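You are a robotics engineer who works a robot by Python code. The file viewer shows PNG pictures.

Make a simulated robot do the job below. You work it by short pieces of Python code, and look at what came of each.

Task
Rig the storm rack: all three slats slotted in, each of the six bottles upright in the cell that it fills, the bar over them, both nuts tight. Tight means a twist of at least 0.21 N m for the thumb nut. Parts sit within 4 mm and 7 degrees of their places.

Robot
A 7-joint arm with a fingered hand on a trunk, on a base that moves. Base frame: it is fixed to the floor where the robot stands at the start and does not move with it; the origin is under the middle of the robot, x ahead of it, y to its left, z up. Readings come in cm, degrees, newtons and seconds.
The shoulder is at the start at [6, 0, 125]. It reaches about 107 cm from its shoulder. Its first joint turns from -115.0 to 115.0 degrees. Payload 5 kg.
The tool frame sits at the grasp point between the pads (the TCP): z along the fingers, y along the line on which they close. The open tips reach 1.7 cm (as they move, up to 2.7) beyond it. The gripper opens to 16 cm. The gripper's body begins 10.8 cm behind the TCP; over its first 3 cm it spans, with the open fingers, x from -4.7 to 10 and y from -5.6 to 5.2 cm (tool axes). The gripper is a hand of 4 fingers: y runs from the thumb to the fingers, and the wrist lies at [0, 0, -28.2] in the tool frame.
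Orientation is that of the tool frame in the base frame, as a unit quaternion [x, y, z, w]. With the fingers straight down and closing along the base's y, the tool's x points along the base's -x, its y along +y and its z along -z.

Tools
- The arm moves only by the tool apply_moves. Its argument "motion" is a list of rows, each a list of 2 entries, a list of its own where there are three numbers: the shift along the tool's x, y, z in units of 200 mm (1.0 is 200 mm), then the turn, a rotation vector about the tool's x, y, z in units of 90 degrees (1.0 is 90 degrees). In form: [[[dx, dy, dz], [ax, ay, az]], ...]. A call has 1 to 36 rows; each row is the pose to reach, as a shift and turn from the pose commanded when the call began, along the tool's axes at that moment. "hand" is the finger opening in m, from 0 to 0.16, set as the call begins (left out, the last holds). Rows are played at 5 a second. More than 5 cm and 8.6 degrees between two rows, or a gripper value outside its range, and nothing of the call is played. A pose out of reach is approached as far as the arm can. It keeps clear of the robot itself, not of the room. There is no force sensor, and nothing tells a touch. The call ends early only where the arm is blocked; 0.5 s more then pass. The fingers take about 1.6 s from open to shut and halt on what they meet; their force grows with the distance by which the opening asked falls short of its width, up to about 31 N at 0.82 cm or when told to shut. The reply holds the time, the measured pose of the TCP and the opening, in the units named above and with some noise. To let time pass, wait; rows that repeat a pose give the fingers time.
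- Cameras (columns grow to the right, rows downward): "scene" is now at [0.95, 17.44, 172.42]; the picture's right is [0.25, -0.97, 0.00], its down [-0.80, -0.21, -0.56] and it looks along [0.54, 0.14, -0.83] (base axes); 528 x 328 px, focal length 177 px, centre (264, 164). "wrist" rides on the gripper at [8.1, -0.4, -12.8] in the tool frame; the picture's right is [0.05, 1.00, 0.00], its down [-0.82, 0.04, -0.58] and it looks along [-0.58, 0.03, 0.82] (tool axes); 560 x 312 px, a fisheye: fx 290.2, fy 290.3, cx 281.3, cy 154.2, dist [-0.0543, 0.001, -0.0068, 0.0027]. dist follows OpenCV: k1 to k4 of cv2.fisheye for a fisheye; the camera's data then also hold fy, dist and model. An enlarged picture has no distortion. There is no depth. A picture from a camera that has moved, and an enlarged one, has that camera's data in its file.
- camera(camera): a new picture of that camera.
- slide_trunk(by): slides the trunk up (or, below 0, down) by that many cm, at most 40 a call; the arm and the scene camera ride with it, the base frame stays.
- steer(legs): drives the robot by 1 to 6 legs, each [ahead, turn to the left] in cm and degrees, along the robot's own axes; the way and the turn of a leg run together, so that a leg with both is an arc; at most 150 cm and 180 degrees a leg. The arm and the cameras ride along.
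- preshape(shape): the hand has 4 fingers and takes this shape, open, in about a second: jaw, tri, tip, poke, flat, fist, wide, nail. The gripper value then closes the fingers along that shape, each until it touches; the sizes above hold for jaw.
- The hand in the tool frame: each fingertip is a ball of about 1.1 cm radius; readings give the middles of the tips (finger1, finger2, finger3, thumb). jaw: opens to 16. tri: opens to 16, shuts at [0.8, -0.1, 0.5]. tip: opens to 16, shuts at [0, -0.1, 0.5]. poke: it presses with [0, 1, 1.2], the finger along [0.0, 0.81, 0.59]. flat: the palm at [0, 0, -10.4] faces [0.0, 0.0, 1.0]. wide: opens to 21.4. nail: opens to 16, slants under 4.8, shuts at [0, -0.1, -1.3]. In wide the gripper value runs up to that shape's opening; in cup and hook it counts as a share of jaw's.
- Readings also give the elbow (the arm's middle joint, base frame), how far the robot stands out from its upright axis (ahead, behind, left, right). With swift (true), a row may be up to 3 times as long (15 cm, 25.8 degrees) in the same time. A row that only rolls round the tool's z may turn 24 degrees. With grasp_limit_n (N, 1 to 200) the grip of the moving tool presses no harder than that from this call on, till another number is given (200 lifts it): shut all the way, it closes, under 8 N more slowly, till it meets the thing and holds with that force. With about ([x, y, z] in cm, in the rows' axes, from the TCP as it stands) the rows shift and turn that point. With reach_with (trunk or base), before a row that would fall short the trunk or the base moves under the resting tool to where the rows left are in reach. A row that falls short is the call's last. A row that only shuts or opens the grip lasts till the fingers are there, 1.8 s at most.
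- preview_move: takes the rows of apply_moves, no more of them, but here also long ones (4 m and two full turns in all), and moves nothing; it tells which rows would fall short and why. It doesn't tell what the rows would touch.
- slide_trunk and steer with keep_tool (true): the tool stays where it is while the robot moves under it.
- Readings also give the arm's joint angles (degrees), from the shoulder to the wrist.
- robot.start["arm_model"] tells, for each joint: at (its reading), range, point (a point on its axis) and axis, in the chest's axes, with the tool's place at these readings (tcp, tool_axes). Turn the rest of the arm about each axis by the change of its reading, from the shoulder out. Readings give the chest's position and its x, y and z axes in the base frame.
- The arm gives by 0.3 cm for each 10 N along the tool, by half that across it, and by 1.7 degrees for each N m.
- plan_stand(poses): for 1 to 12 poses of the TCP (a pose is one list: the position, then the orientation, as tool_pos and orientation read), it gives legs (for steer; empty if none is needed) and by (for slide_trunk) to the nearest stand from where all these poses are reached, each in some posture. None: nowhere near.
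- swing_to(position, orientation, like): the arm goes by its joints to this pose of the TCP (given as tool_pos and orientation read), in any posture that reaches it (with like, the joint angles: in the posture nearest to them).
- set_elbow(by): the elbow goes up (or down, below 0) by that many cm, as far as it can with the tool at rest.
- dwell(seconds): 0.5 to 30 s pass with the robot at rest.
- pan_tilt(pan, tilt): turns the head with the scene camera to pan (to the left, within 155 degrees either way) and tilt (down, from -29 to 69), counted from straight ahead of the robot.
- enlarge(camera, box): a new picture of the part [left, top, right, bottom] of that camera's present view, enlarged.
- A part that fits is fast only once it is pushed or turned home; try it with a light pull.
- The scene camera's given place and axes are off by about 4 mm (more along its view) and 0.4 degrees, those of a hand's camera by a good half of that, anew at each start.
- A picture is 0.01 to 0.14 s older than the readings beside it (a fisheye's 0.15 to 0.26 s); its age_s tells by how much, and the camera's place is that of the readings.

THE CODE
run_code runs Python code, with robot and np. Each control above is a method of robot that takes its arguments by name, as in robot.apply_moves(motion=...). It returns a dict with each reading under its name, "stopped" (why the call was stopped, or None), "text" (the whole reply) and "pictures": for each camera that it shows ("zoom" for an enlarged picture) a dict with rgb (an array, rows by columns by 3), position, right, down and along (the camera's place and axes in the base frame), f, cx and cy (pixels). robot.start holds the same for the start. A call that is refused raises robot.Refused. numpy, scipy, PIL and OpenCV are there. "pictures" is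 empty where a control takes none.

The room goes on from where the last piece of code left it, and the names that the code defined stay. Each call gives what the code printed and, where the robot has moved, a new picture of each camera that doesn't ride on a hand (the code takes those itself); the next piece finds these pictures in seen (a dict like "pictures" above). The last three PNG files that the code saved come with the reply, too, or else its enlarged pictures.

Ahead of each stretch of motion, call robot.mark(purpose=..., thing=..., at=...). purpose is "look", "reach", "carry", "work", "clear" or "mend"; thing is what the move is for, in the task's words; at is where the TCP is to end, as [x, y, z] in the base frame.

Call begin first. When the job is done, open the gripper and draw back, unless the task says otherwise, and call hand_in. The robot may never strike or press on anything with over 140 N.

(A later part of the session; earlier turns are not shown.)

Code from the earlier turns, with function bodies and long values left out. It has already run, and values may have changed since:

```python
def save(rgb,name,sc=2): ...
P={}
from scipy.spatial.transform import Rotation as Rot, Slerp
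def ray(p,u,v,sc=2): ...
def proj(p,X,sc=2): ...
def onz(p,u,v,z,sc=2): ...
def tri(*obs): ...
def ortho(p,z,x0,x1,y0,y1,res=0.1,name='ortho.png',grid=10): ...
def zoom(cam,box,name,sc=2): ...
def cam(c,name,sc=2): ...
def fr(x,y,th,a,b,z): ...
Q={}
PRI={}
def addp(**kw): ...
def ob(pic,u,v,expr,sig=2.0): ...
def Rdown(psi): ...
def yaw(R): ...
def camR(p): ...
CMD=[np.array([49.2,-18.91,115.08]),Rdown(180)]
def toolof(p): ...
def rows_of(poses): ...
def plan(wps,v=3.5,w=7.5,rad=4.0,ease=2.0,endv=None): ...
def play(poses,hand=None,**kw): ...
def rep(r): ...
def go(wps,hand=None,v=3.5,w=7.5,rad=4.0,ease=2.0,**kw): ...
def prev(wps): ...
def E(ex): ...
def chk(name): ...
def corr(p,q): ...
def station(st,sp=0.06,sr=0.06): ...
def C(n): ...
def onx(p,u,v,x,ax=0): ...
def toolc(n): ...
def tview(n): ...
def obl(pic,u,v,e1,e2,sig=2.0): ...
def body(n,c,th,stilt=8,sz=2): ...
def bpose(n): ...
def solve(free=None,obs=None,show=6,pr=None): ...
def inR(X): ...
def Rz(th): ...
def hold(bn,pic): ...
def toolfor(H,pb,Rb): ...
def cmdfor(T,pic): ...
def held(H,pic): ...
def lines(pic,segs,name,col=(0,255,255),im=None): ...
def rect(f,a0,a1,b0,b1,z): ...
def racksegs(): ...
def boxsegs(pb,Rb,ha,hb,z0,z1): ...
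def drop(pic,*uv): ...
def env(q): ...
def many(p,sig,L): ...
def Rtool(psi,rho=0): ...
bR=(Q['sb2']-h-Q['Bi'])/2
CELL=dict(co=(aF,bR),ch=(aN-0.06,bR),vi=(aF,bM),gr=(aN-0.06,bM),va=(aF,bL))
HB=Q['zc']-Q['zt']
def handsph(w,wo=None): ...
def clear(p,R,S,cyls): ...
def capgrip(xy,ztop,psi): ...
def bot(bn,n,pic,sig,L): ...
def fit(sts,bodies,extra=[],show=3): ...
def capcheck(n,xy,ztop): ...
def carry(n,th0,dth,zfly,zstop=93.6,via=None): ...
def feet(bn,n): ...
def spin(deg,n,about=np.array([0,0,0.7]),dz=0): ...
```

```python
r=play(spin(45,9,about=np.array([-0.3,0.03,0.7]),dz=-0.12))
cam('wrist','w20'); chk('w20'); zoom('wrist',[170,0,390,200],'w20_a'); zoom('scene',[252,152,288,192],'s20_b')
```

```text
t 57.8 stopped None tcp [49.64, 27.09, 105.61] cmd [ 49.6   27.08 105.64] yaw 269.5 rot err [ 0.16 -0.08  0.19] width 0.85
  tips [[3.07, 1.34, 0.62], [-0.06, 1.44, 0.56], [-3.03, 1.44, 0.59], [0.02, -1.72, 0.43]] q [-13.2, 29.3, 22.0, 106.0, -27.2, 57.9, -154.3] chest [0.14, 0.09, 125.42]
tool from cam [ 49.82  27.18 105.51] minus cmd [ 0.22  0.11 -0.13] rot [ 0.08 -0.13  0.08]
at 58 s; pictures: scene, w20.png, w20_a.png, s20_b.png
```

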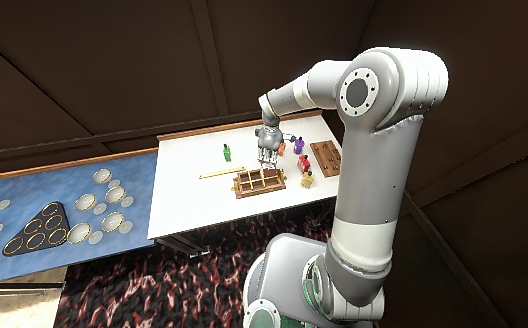

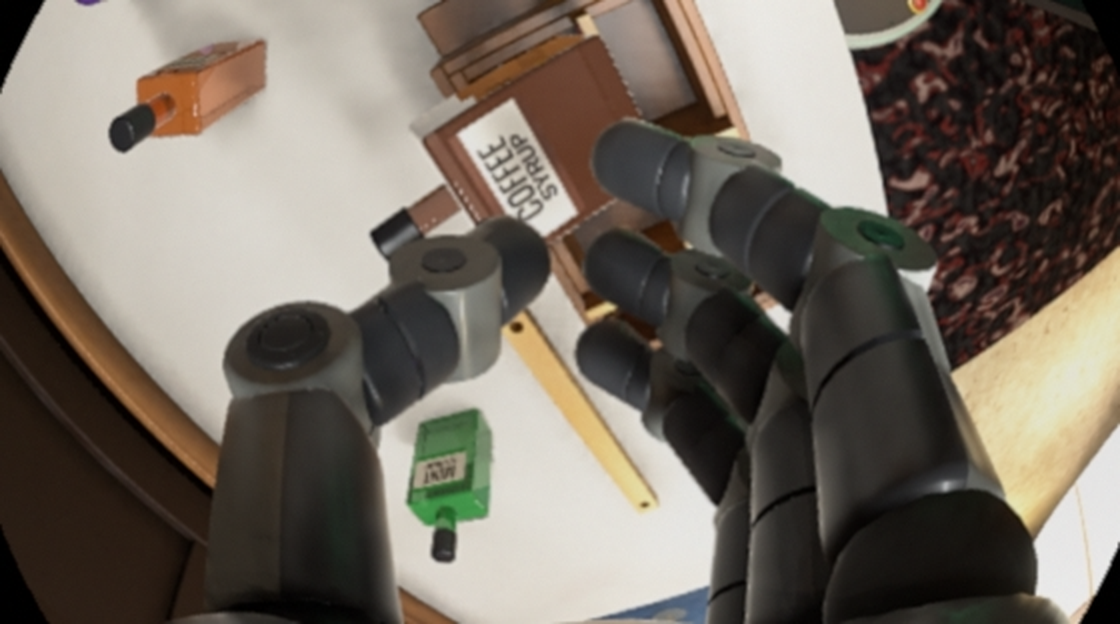

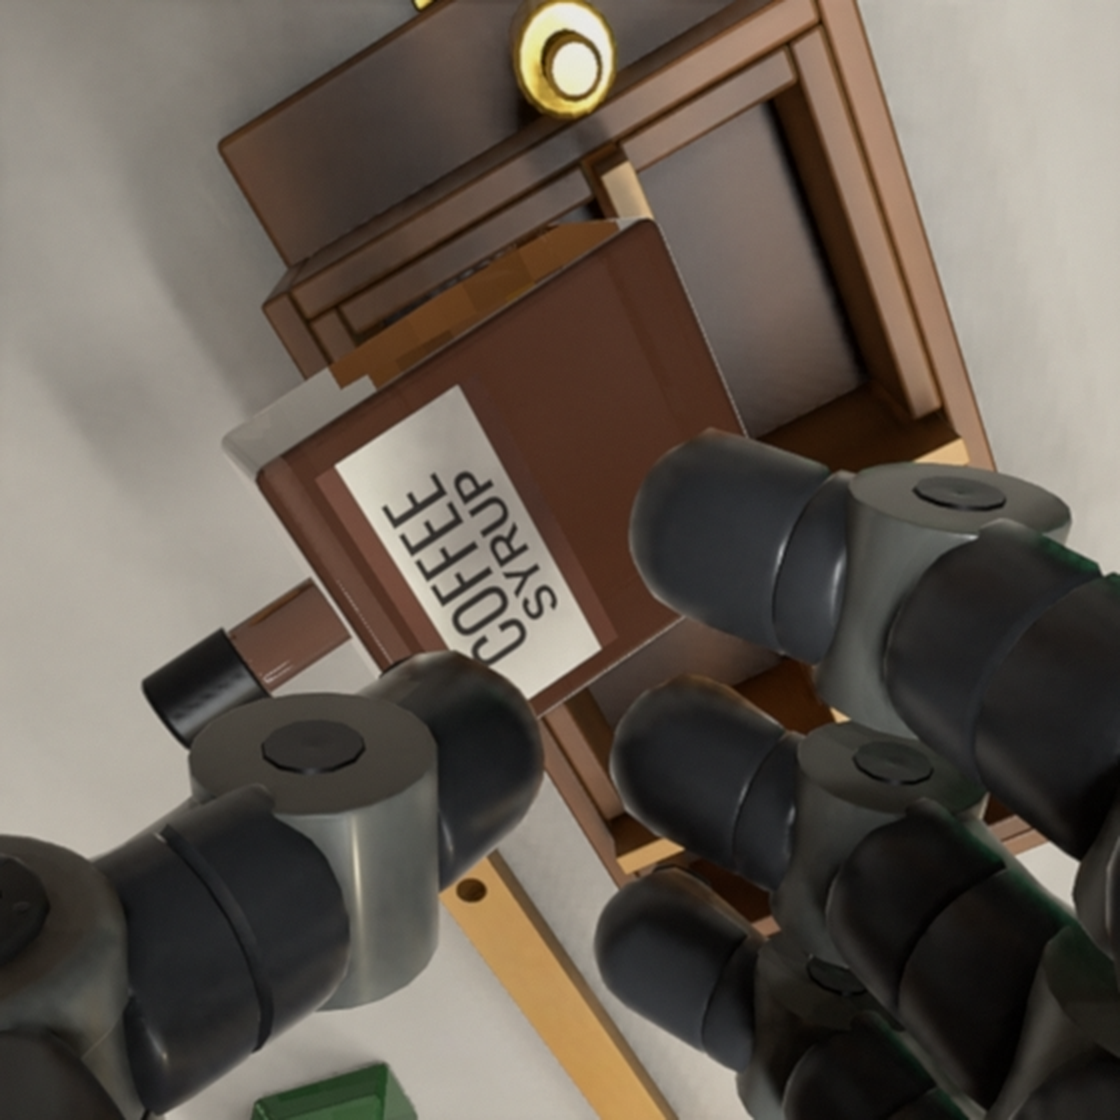

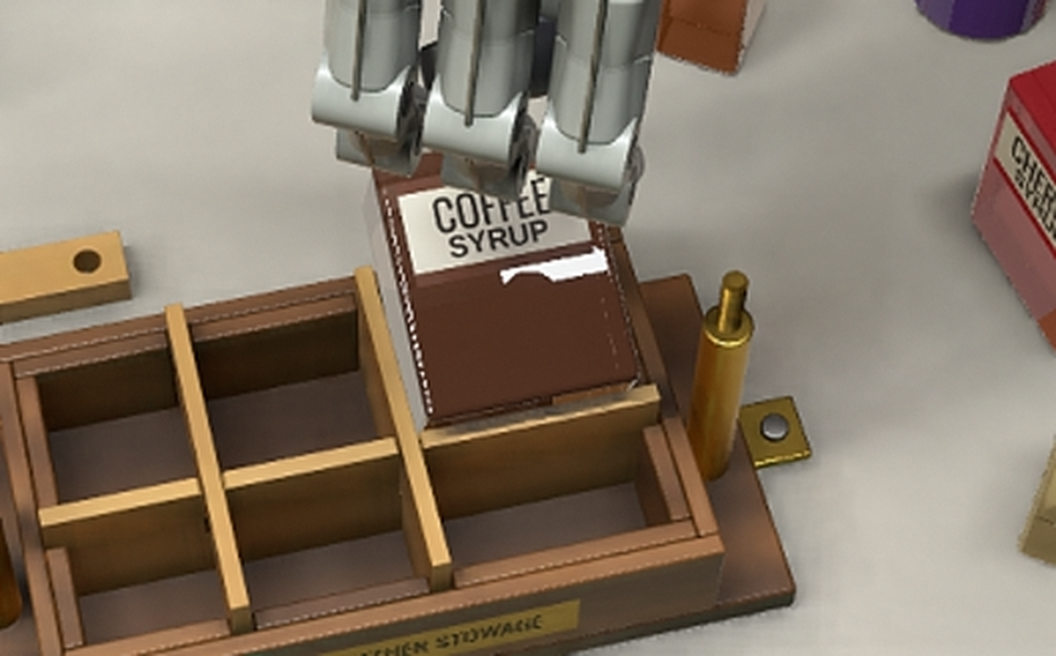

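```python
cam('wrist','w20x'); print(np.abs(P['w20x']['rgb'].astype(int)-P['w20']['rgb']).mean())
zoom('wrist',[175,70,265,140],'w20_b'); zoom('wrist',[190,195,340,290],'w20_c'); zoom('wrist',[45,10,145,85],'w20_d')
station('w20',0.1,0.1); station('s20',0.05,0.04)
body('C5',E('R(11,-5.7,97)'),Q['rth']); addp(C5pi=(58,20))
bot('C5','co','w20_a',4,[(655,217,-1,-1,'f'),(256,473,-1,-1,'s'),(219,438,1,-1,'s'),(527,724,-1,1,'s')])
obl('w20_a',746,430,'C5(-coA,-coB,zt-zc)','C5(-coA,coB,zt-zc)',3); obl('w20_a',680,620,'C5(-coA,coB,zt-zc)','C5(-coA,coB,zh-zc)',3)
obl('w20_a',325,368,'C5(coA,-coB,zt-zc)','C5(coA,-coB,zh-zc)',3)
bot('C5','co','s20_b',3.5,[(425,425,-1,1,'f'),(642,382,-1,-1,'f'),(370,168,-1,1,'s')])
many('s20_b',3,[(735,279,'R(ap,-Bp,zp)'),(773,427,'R(0,-Bs,zsc)'),(87,262,'BAR(0,-barH,zbar)')])
many('w20_a',3,[(576,68,'R(ap,-Bp,zp)'),(564,58,'R(ap,-Bp,zs)'),(218,146,'R(A0,-B0,zb)'),(262,305,'R(A0,-B1,zw)'),(471,890,'BAR(0,-barH,zbar)'),(917,419,'R(-Ai,sb2-sw/2,zw)'),(822,24,'R(-Ai-lt,-Bi-lt,zw)'),(788,43,'R(-Ai,-Bi-lt,zw)'),(308,321,'R(Ai+lt,-Bi-lt,zw)')])
fit(['w20','s20'],['C5'])
print(toolc('w20')[0]-CMD[0]); feet('C5','co'); print(proj(C('w20_a'),E('C5(0,0,0)')))
```

```text
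5.079315476190477
w20_dx=-0.27±0.05, w20_ex=0.02±0.09, w20_dy=0.07±0.04, w20_ey=0.01±0.09, w20_dz=-0.01±0.07, w20_ez=-0.87±0.20, s20_dx=0.01±0.05, s20_ex=-0.00±0.03, s20_dy=-0.00±0.04, s20_ey=-0.01±0.03, s20_dz=0.00±0.05, s20_ez=-0.00±0.04, C5x=57.22±0.07, C5y=31.41±0.07, C5z=96.43±0.24, C5th=26.71±1.99, C5pi=68.05±1.23, C5ro=-1.55±1.96
rms 4.4014732665493534
w20_a (527, 724) C5(-1*coA,1*coB,zh-zc) [-66.28  45.09]
w20_a (917, 419) R(-Ai,sb2-sw/2,zw) [-5.79  3.43]
w20_a (256, 473) C5(-1*coA,-1*coB,zh-zc) [8.8  0.33]
[ 0.07  0.19 -0.13]
-1 -1 [-1.48 -9.07 94.24]
-1 1 [-1.52 -2.33 94.17]
1 -1 [ 0.46 -9.11 89.41]
1 1 [ 0.43 -2.37 89.34]
cap [10.99 -5.61 96.43] cell (np.float64(2.1051539254123752), np.float64(-5.712496171969114))
[169.81 716.3 ]
at 58 s; pictures: w20_b.png, w20_c.png, w20_d.png
```

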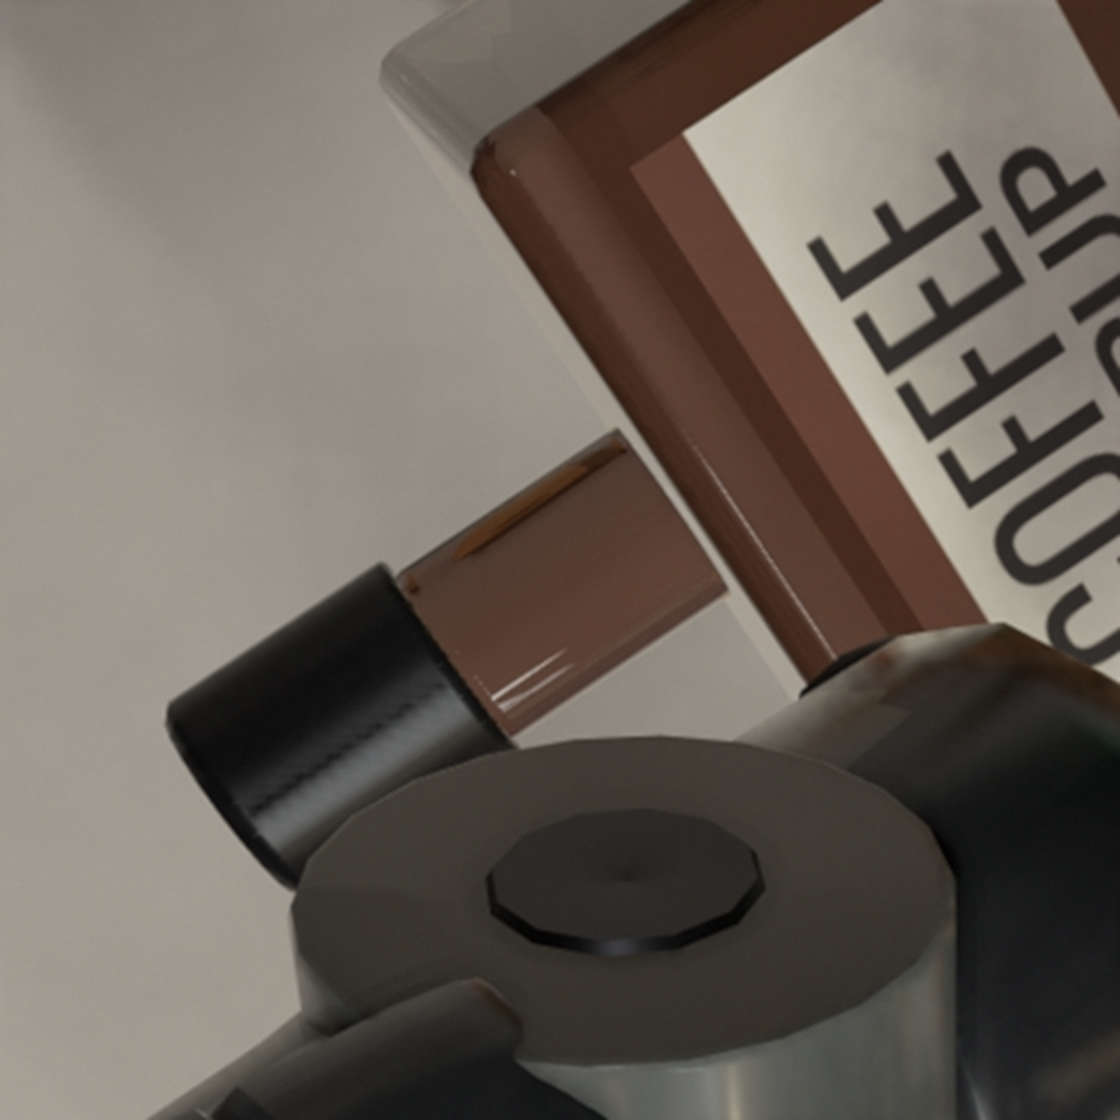

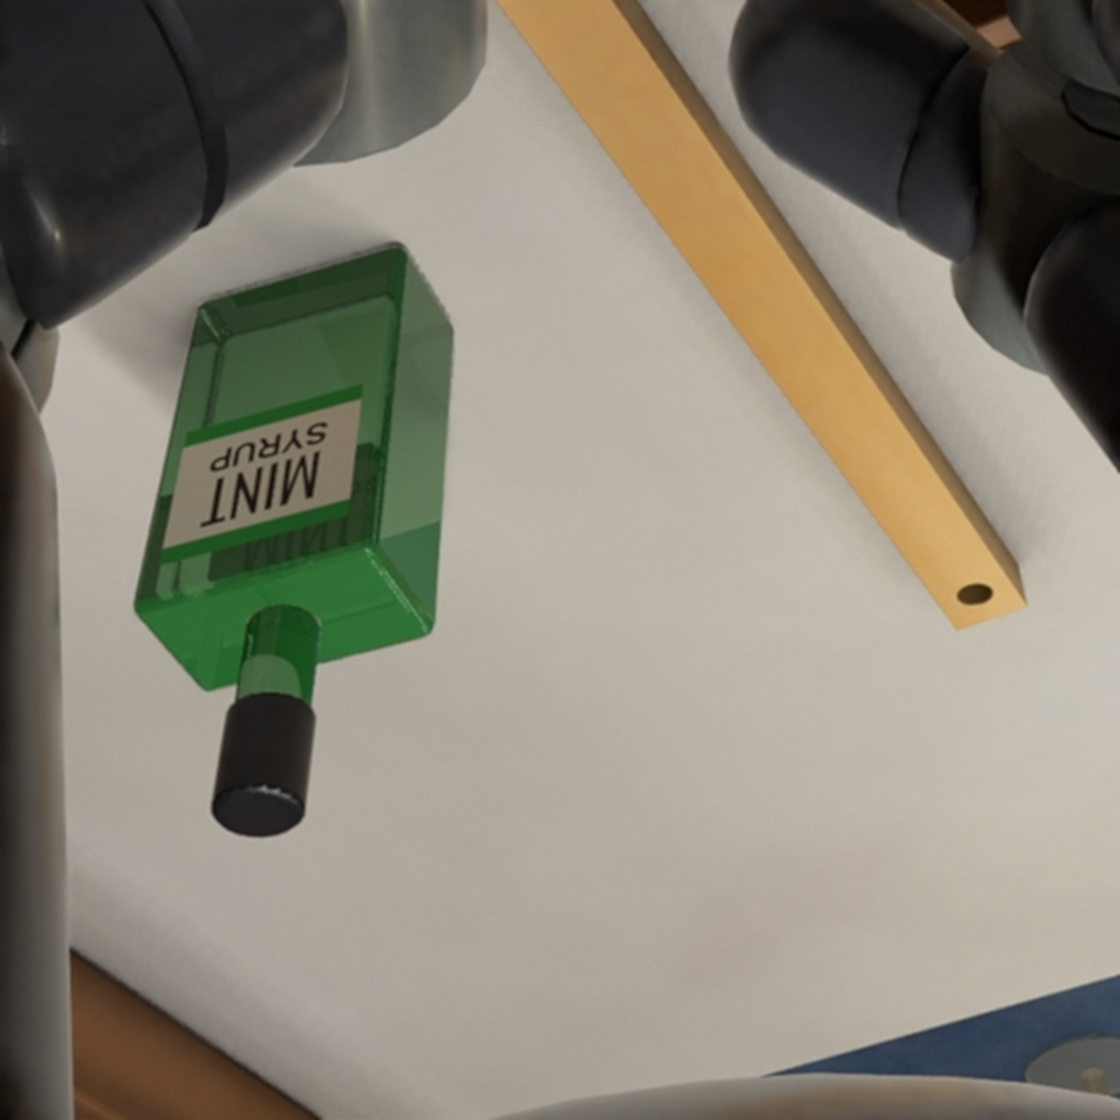

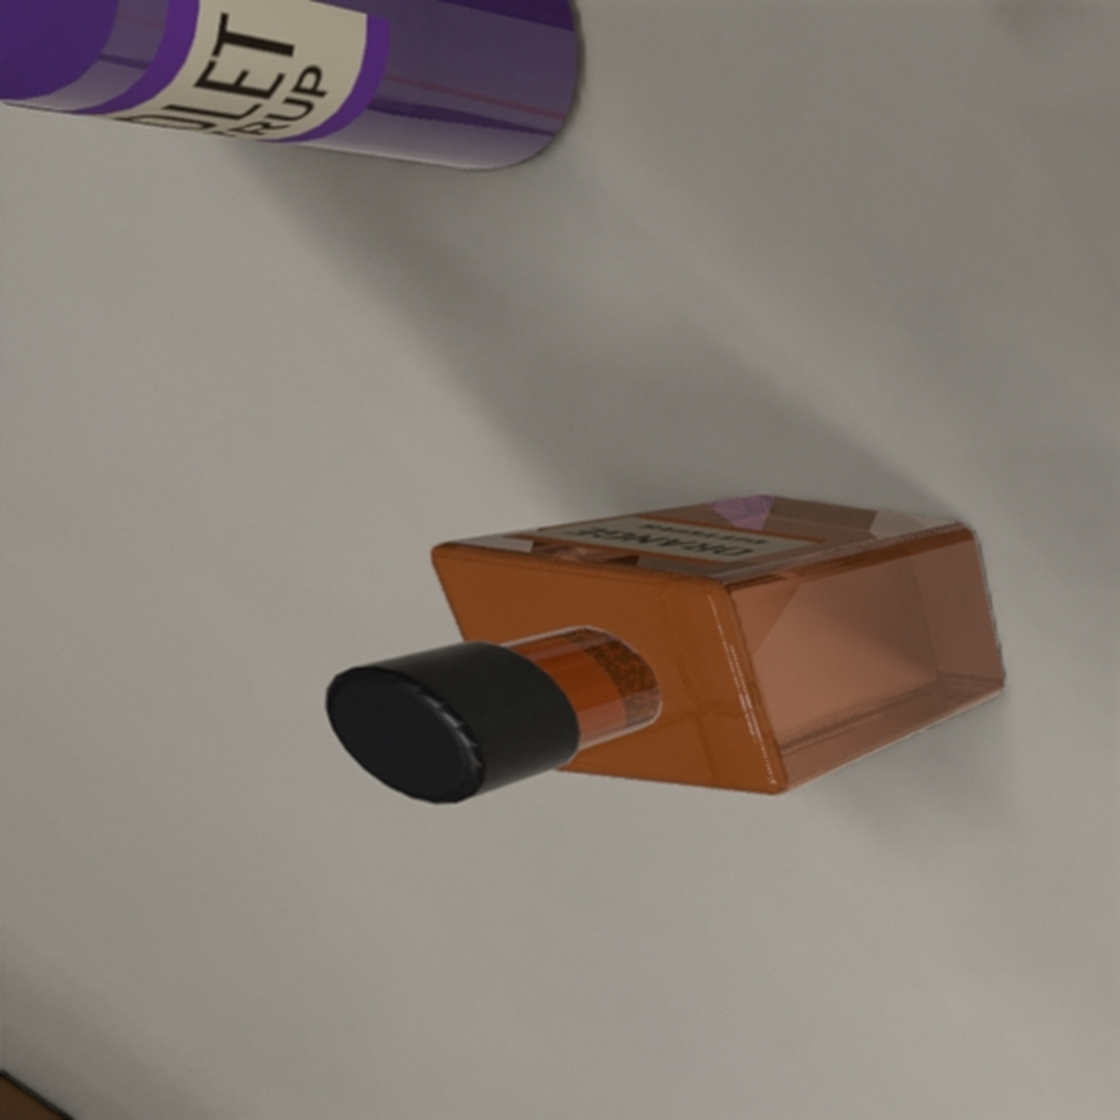

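```python
drop('w20_a',(527,724))
for k in Q:
    if k.startswith('w20_'): Q[k]=0
PRI['w20_ez']=(0,0.3)
many('w20_c',4,[(401,241,'GR_(-1,-1,zt)'),(199,307,'GR_(1,-1,zt)'),(455,320,'GR_(-1,1,zt)'),(371,544,'GR_(-1,-1,zh)'),(132,608,'GR_(1,-1,zh)'),(433,633,'GR_(-1,1,zh)'),(205,691,'GR_(1,1,zh)'),(258,811,'V(grx,gry,zc)'),(975,594,'BAR(0,barH,zbar)'),(1029,605,'BAR(-barW,barL,zbar)'),(957,631,'BAR(barW,barL,zbar)')])
many('w20_d',5,[(975,526,'OR_(-1,-1,zt)'),(1005,688,'OR_(-1,1,zt)'),(728,582,'OR_(-1,-1,zh)'),(428,545,'OR_(1,-1,zh)'),(784,796,'OR_(-1,1,zh)'),(398,735,'V(orx,ory,zc)')])
bot('C5','co','w20_b',7,[(468,160,-1,-1,'s'),(376,65,1,-1,'s')])
obl('w20_b',800,688,'C5(-coA,-coB,zh-zc)','C5(-coA,coB,zh-zc)',6)
obl('w20_b',280,628,'C5(0,-0.88,0)','C5(0,-0.88,-2)',6); obl('w20_b',213,800,'C5(0,-0.88,0)','C5(0,0.88,0)',10)
fit(['w20','s20'],['C5'],['grx','gry','grth','orth'],show=5)
print(toolc('w20')[0]-CMD[0]); feet('C5','co')
r=robot.preshape(shape='tip'); rep(r)
cam('wrist','w21'); zoom('scene',[235,125,305,195],'s21_b')
```

```text
w20_dx=-0.30±0.05, w20_ex=0.08±0.08, w20_dy=0.06±0.04, w20_ey=0.03±0.09, w20_dz=-0.15±0.05, w20_ez=-1.22±0.07, s20_dx=0.03±0.05, s20_ex=0.00±0.03, s20_dy=0.00±0.04, s20_ey=-0.03±0.03, s20_dz=0.01±0.05, s20_ez=-0.00±0.04, C5x=57.37±0.04, C5y=31.38±0.05, C5z=96.33±0.14, C5th=27.89±1.46, C5pi=69.43±0.60, C5ro=0.13±1.47, grx=56.98±0.05, gry=53.72±0.08, grth=20.98±0.86, orth=-6.79±0.94
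rms 0.9721535531889925
w20_b (800, 688) (C5(-coA,-coB,zh-zc),C5(-coA,coB,zh-zc)) [17.04  0.  ]
w20_d (398, 735) V(orx,ory,zc) [8.25 3.18]
s20_b (642, 382) C5(-1*coA,-1*coB,zt-zc) [-4.01 -4.19]
s20_b (425, 425) C5(-1*coA,1*coB,zt-zc) [ 2.88 -4.74]
w20_c (455, 320) GR_(-1,1,zt) [0.8  6.11]
[ 0.09  0.2  -0.27]
-1 -1 [-1.43 -9.06 94.41]
-1 1 [-1.42 -2.32 94.41]
1 -1 [ 0.4  -9.05 89.53]
1 1 [ 0.41 -2.32 89.54]
cap [11.11 -5.71 96.33] cell (np.float64(2.1051539254123752), np.float64(-5.712496171969114))
t 58.7 stopped None tcp [49.64, 27.1, 105.61] cmd [ 49.6   27.08 105.64] yaw 269.3 rot err [ 0.   -0.24  0.35] width 16.0
  tips [[2.96, 11.36, -0.76], [0.02, 8.99, 0.71], [-3.0, 11.52, -0.76], [-0.05, -8.88, 0.64]] q [-13.2, 29.3, 22.0, 106.0, -27.1, 57.9, -154.3] chest [0.14, 0.1, 125.42]
at 59 s; pictures: scene, w21.png, s21_b.png
```

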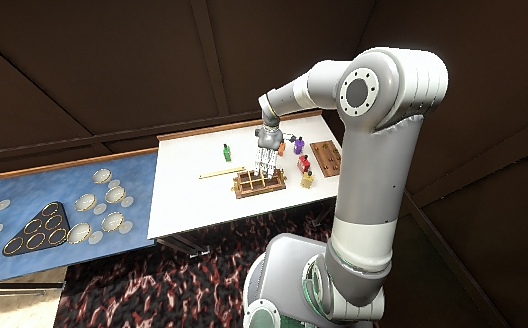

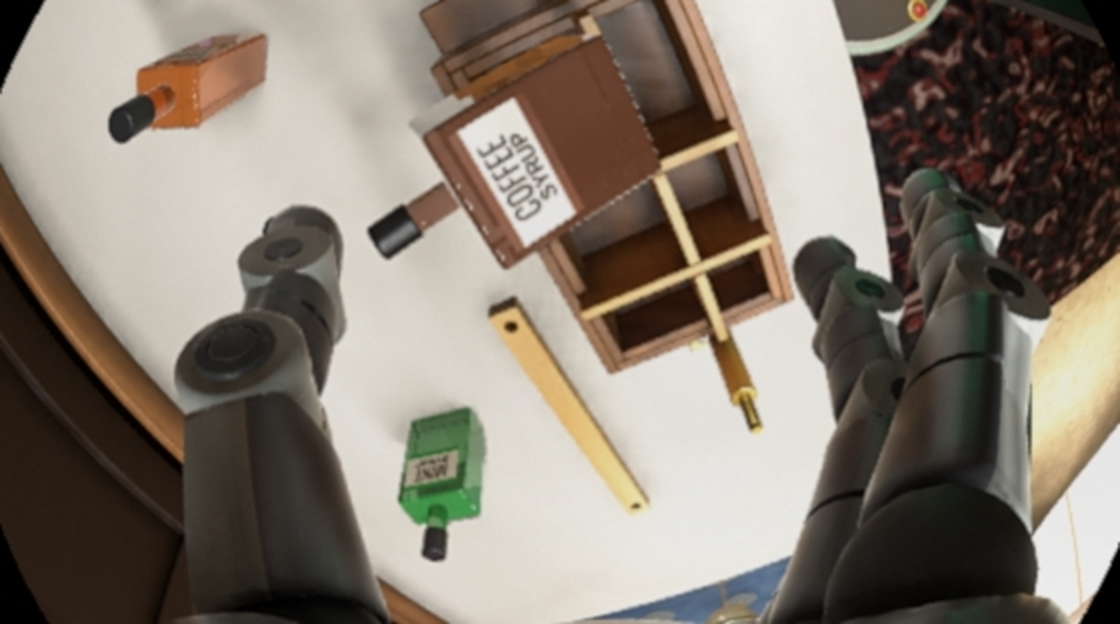

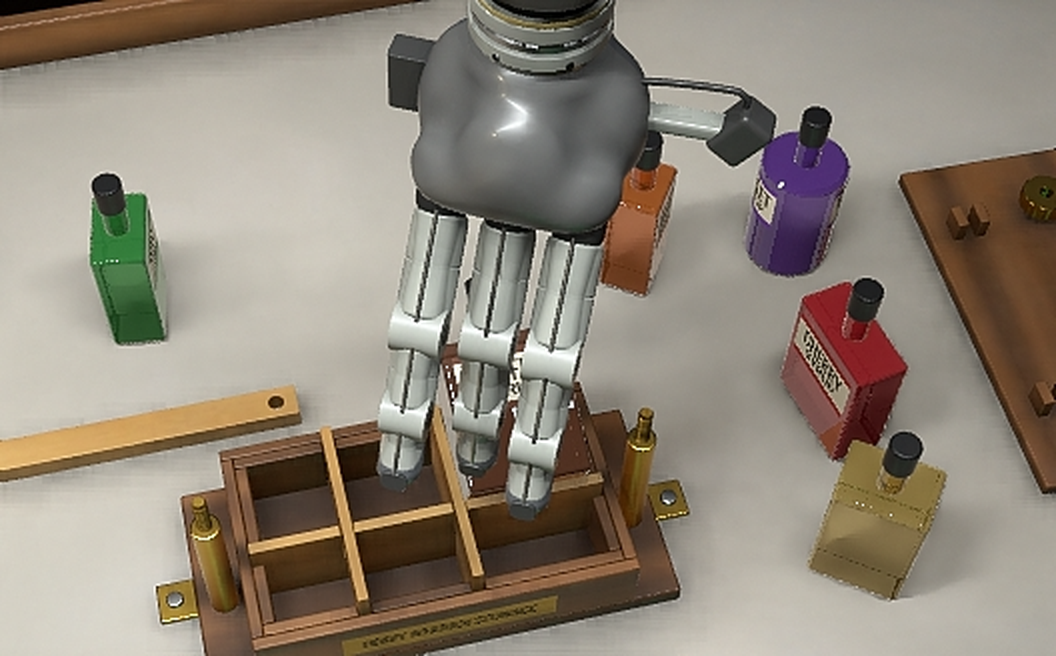

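```python
zoom('wrist',[175,0,400,190],'w21_a'); station('w21',0.1,0.1)
pb,Rb=bpose('C5')
lines('w21_a',boxsegs(pb,Rb,Q['coA'],Q['coB'],Q['zh']-Q['zc'],-HB)+[(pb+Rb@[0,s*.88,0],pb+Rb@[0,s*.88,-2.1]) for s in(1,-1)]+[(pb+Rb@[0,-.88,z],pb+Rb@[0,.88,z]) for z in(0,-2.1)],'w21_a.png',(255,0,0),lines('w21_a',racksegs(),None))
def Rpitch(al,rho=2.0,psi=None):
    """tool over the rack, leaning so that its wrist is al degrees toward the far side"""
    return Rz(Q['rth'])@Rot.from_euler('y',al,degrees=True).as_matrix()@Rtool(180,rho)
SG=9.75
def swing(th,d):
    t=np.radians(th); u=np.array([np.sin(t),np.cos(t)]); n=np.array([np.cos(t),-np.sin(t)])
    p=np.array([Q['Ai'],Q['zw']])+(SG-d)*u-2.6*n; return E('R(%f,%f,%f)'%(p[0],bR,p[1]))
N0=E('C5(0,0,%f)'%(SG-HB)); print(inR(N0),[(d,inR(swing(69.4,d))) for d in(4.5,4.8,5.0)])
PINT=np.array([0,-0.05,0.6])
W=[(N0+[0,0,5]-Rpitch(32)@PINT,Rpitch(32)),(N0-Rpitch(32)@PINT,Rpitch(32))]
for th,d in((55,2.5),(40,1.3),(20,1.3),(0,1.3),(0,3.9)): R=Rpitch(32-(69.4-th)); W.append((swing(th,d)-R@PINT,R)); print(th,inR(swing(th,d)))
prev(W)
```

```text
[ 8.62 -5.7  95.4 ] [(4.5, array([ 8.99, -5.71, 95.37])), (4.8, array([ 8.71, -5.71, 95.26])), (5.0, array([ 8.52, -5.71, 95.19]))]
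55 [ 9.44 -5.71 97.38]
40 [ 8.43 -5.71 99.23]
20 [ 5.44 -5.71 99.92]
0 [ 2.39 -5.71 99.54]
0 [ 2.39 -5.71 96.94]
every row is in reach
fingertips at the last pose, as now bent (base frame): [[41.3, 35.8, 96.3], [45.3, 35.2, 96.9], [45.5, 38.1, 99.9], [54.0, 19.5, 96.5]]
at 59 s; pictures: scene, w21_a.png
```

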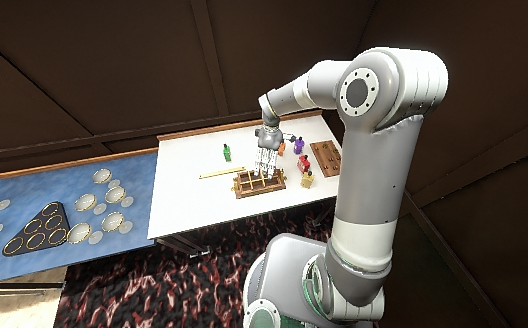

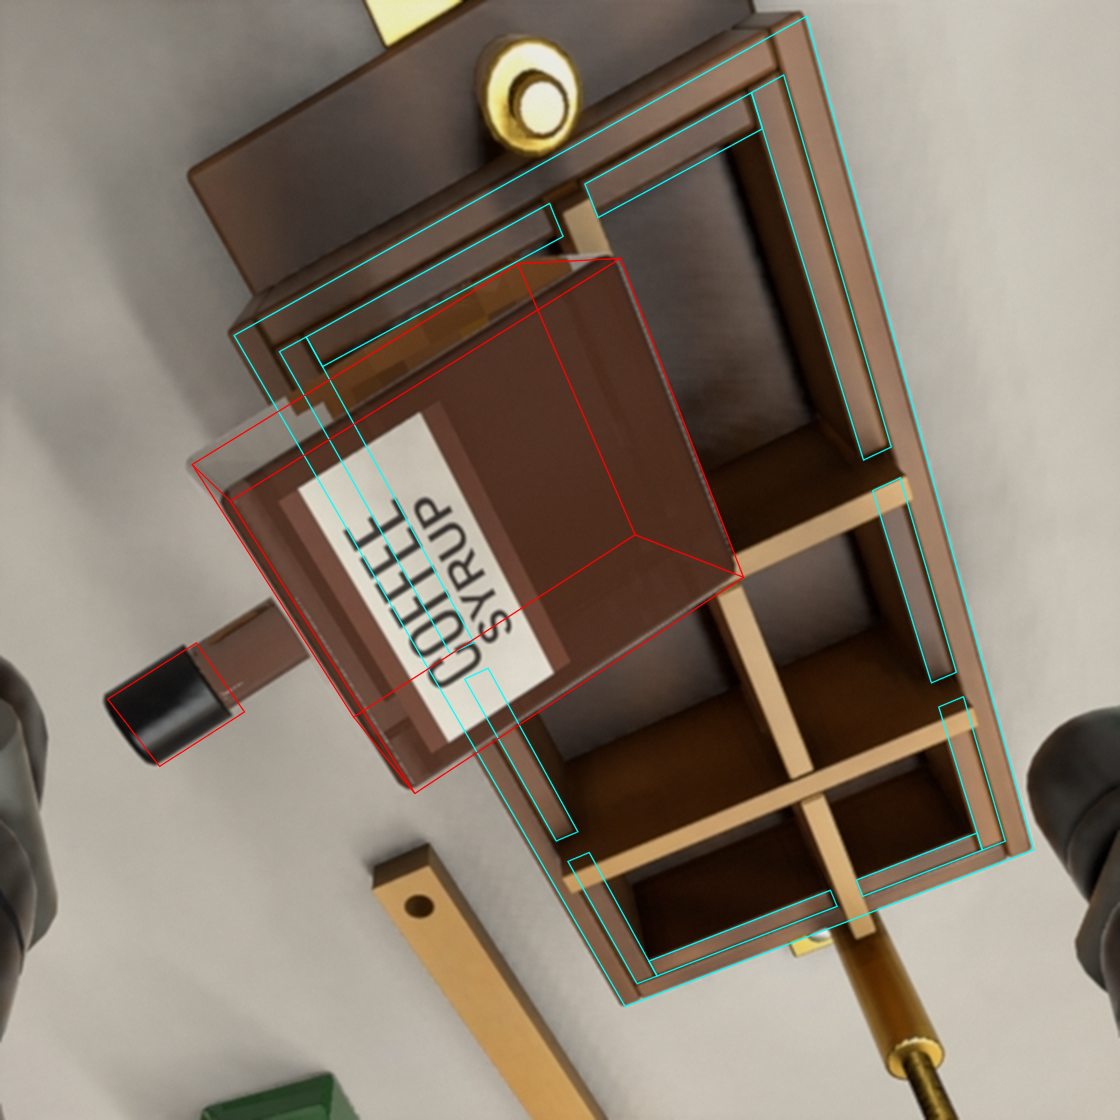

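```python
OFF=np.array([0.06,0.1,-0.22]); SG=9.85
Rg=Rpitch(32); g=E('C5(0,0,%f)'%(SG-HB))+Rz(Q['rth'])@[0.05,-0.05,0]-Rg@PINT-OFF
robot.mark(purpose='mend',thing='coffee bottle',at=g.round(1).tolist())
pre=g-Rg[:,2]*8.5
ps=plan([(pre,Rg),(g,Rg)],v=[3,1.7],w=7.5,rad=[2.5],ease=2.5)
for p,R in ps: print(inR(p),round(yaw(R)))
r=play(ps,hand=3.2)
cam('wrist','w22'); chk('w22'); station('w22',0.1,0.1); zoom('wrist',[215,50,355,190],'w22_a'); station('w22')
t=tview('w22_a'); print('pinch',proj(t,PINT)); zoom('scene',[235,125,305,195],'s22_b')
```

```text
[  2.42  -5.89 105.61] 269
[  2.99  -5.9  105.49] 266
[  3.94  -5.91 105.3 ] 261
[  5.16  -5.94 105.05] 254
[  6.38  -5.96 104.8 ] 248
[  7.61  -5.98 104.56] 241
[  8.84  -6.   104.31] 235
[ 10.07  -6.02 104.06] 228
[ 11.29  -6.04 103.8 ] 221
[ 12.18  -6.05 103.41] 214
[ 12.63  -6.04 102.59] 208
[ 12.03  -5.98 101.03] 208
[11.13 -5.92 99.59] 208
[10.23 -5.87 98.16] 208
[ 9.54 -5.82 97.05] 208
[ 9.12 -5.79 96.39] 208
[ 8.98 -5.78 96.16] 208
t 62.4 stopped None tcp [55.8, 30.16, 95.78] cmd [55.53 30.32 96.16] yaw 207.9 rot err [ 0.13 -0.03 -0.01] width 3.19
  tips [[3.03, 12.5, -1.48], [0.01, 2.65, 0.6], [-3.02, 12.49, -1.52], [0.03, -2.93, 0.39]] q [-28.1, 67.4, 3.9, 53.6, -36.2, 110.8, -122.6] chest [0.14, -0.01, 125.39]
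tool from cam [55.78 30.22 95.89] minus cmd [ 0.26 -0.1  -0.27] rot [ 0.17 -0.05 -0.08]
pinch [540.4  675.63]
at 62 s; pictures: scene, w22.png, w22_a.png, s22_b.png
```

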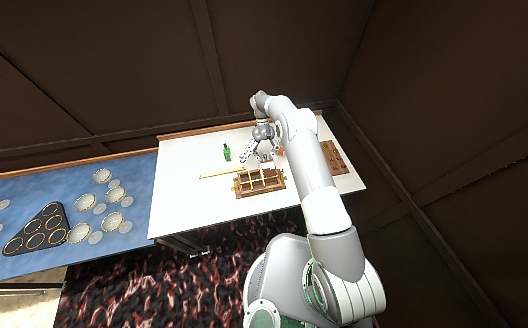

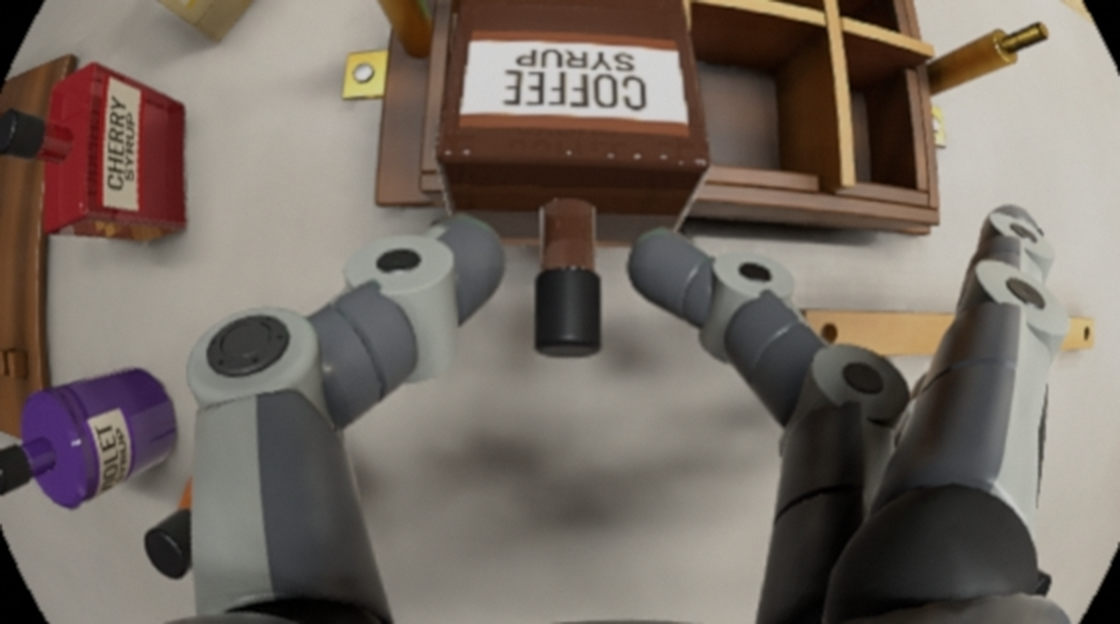

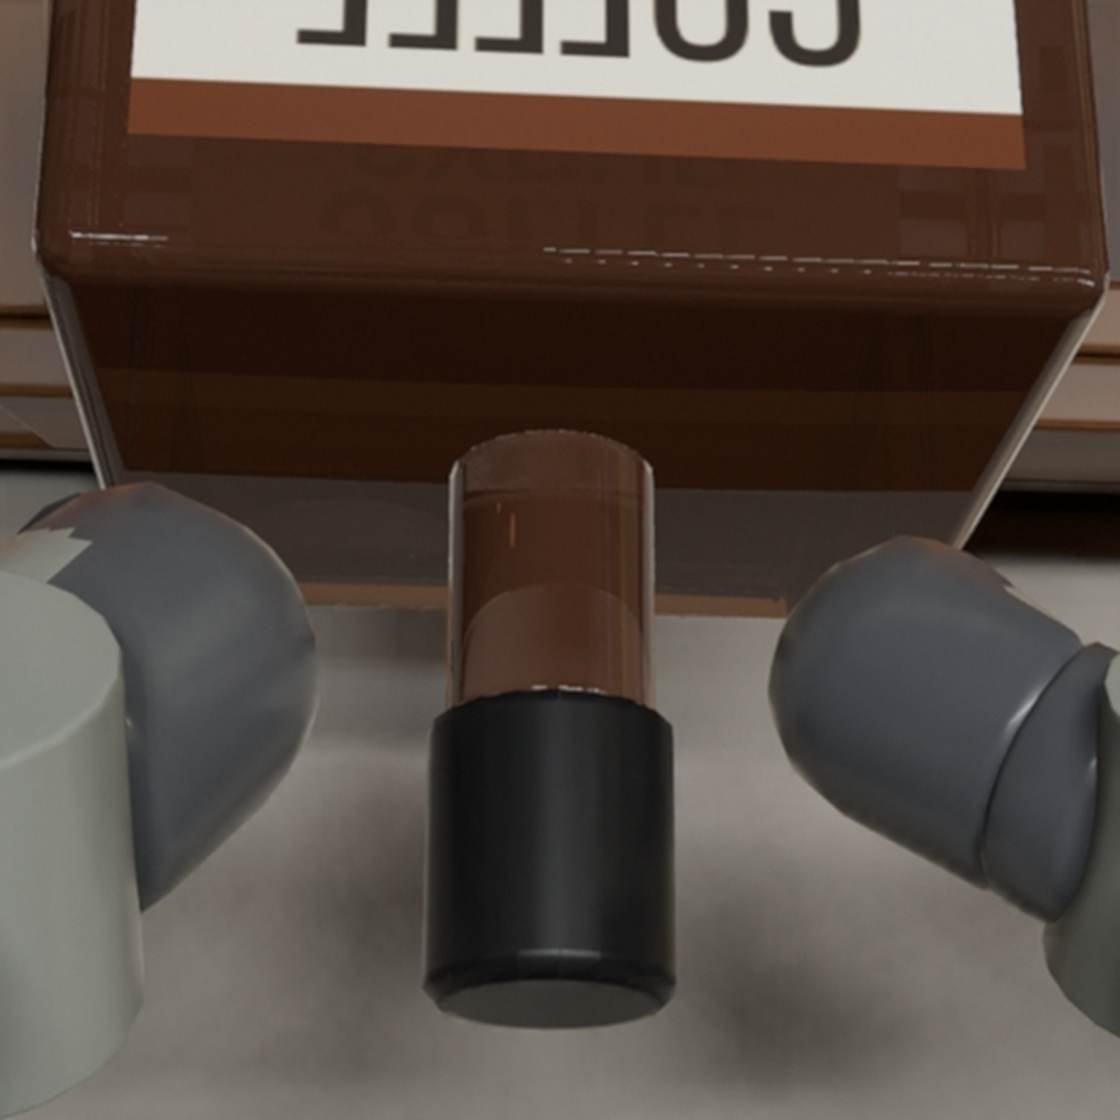

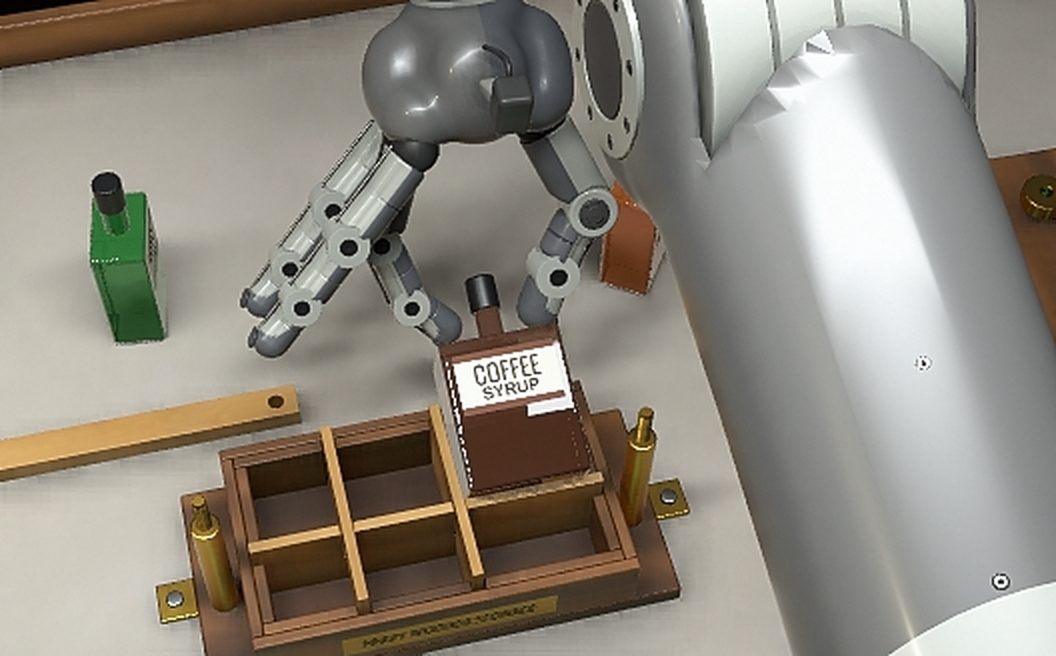

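```python
zoom('wrist',[160,0,480,130],'w22_b'); station('w22'); station('s22',0.05,0.04)
addp(cr=(0.88,0.02),cl=(2.0,0.2))
bot('C5','co','w22_a',7,[(30,240,-1,-1,'s'),(1113,280,-1,1,'s')])
for u,v,s in[(424,900,-1),(675,900,1),(430,740,-1),(674,740,1)]: obl('w22_a',u,v,'C5(0,%d*cr,0)'%s,'C5(0,%d*cr,-2)'%s,3)
ob('w22_a',549,1003,'C5(0,0,0)',6); obl('w22_a',500,612,'C5(coA,-coB,zh-zc)','C5(coA,coB,zh-zc)',8)
bot('C5','co','w21_a',4,[(621,254,-1,-1,'f'),(224,494,-1,-1,'s'),(186,464,1,-1,'s'),(411,793,-1,1,'s'),(743,573,-1,1,'f'),(127,732,0,0,'c')])
many('w21_a',3,[(543,107,'R(ap,-Bp,zp)'),(231,333,'R(A0,-B1,zw)'),(803,14,'R(-A0,-B1,zw)'),(1030,848,'R(-A0,B1,zw)'),(623,1005,'R(A0,B1,zw)'),(419,906,'BAR(0,-barH,zbar)'),(187,175,'R(A0,-B0,zb)')])
bot('C5','co','s22_b',2.5,[(439,347,-1,1,'s'),(556,324,-1,-1,'s'),(468,494,-1,1,'f'),(594,469,-1,-1,'f'),(480,277,0,0,'c')])
many('s22_b',2,[(646,412,'R(ap,-Bp,zp)'),(199,502,'R(ap,Bp,zp)'),(669,497,'R(0,-Bs,zsc)'),(175,600,'R(0,Bs,zsc)'),(276,401,'BAR(0,-barH,zbar)')])
many('w22',1.5,[(364,72,'R(0,-Bs,zsc)'),(830,332,'BAR(0,-barH,zbar)'),(1087,334,'BAR(0,barH,zbar)'),(1043,31,'R(ap,Bp,zp)')])
fit(['w20','s20','w21','w22','s22'],['C5'],['cr'],show=4)
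H5=hold('C5','w22'); pt,Rt=toolc('w22'); pb,Rb=bpose('C5'); print('pinch in bottle frame',Rb.T@(pt+Rt@PINT-pb), 'off',pt-CMD[0])
```

```text
w20_dx=-0.30±0.04, w20_ex=0.09±0.07, w20_dy=0.05±0.03, w20_ey=0.02±0.08, w20_dz=-0.15±0.05, w20_ez=-1.22±0.05, s20_dx=0.03±0.05, s20_ex=0.00±0.03, s20_dy=0.00±0.04, s20_ey=-0.03±0.03, s20_dz=0.01±0.05, s20_ez=-0.00±0.04, w21_dx=-0.08±0.05, w21_ex=0.01±0.08, w21_dy=0.06±0.04, w21_ey=0.02±0.09, w21_dz=-0.01±0.06, w21_ez=0.03±0.08, w22_dx=-0.09±0.04, w22_ex=0.04±0.09, w22_dy=0.19±0.04, w22_ey=0.03±0.09, w22_dz=0.08±0.06, w22_ez=-0.00±0.08, s22_dx=0.02±0.05, s22_ex=0.00±0.03, s22_dy=0.00±0.04, s22_ey=-0.02±0.03, s22_dz=0.01±0.05, s22_ez=-0.00±0.04, C5x=57.36±0.02, C5y=31.34±0.03, C5z=96.47±0.07, C5th=28.40±1.17, C5pi=68.90±0.42, C5ro=0.78±1.20, cr=0.87±0.01
rms 0.8834450206585958
w20_b (800, 688) (C5(-coA,-coB,zh-zc),C5(-coA,coB,zh-zc)) [18.62  0.  ]
w20_d (398, 735) V(orx,ory,zc) [8.37 3.33]
w22 (830, 332) BAR(0,-barH,zbar) [0.12 2.5 ]
s20_b (425, 425) C5(-1*coA,1*coB,zt-zc) [ 3.   -4.86]
pinch in bottle frame [ 0.14 -0.08 -2.44] off [ 0.16  0.1  -0.19]
at 62 s; pictures: w22_b.png
```

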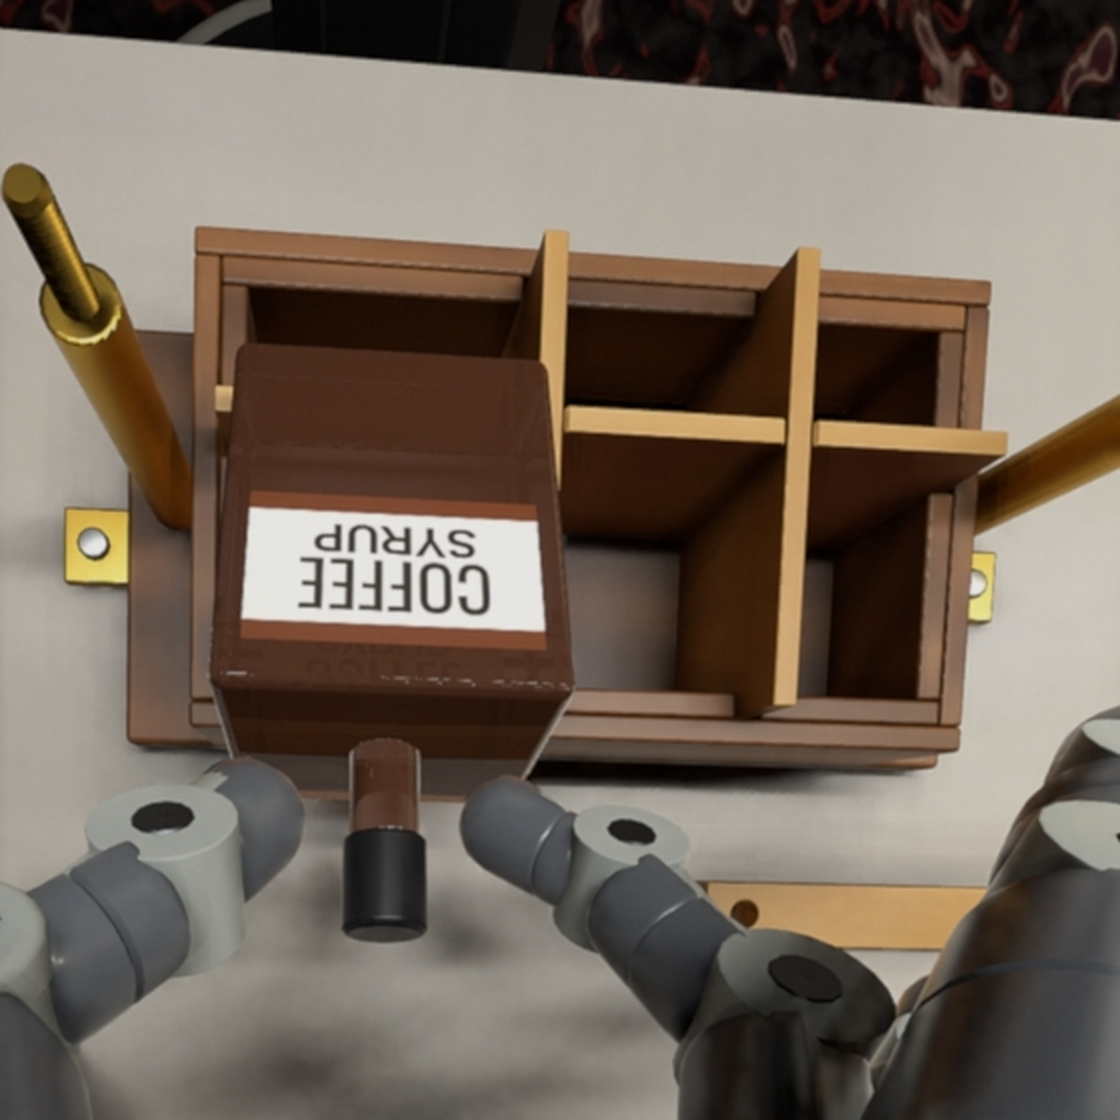

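```python
p1=CMD[0]+Rb@[0,0.06,-0.18]
r=play([(p1,CMD[1]),(p1,CMD[1]),(p1,CMD[1])],hand=0,grasp_limit_n=200)
cam('wrist','w23'); chk('w23'); zoom('wrist',[215,50,355,190],'w23_a');
```

```text
t 63.5 stopped None tcp [55.56, 30.23, 95.72] cmd [55.35 30.3  96.1 ] yaw 208.0 rot err [ 0.19 -0.15 -0.11] width 2.22
  tips [[3.05, 12.4, -1.35], [0.05, 1.69, 0.62], [-3.06, 12.4, -1.45], [0.03, -2.93, 0.39]] q [-28.2, 67.0, 4.0, 54.4, -35.9, 110.0, -122.1] chest [0.15, -0.01, 125.38]
tool from cam [55.56 30.29 96.03] minus cmd [ 0.2  -0.   -0.07] rot [ 0.25 -0.27 -0.18]
at 63 s; pictures: scene, w23.png, w23_a.png
```

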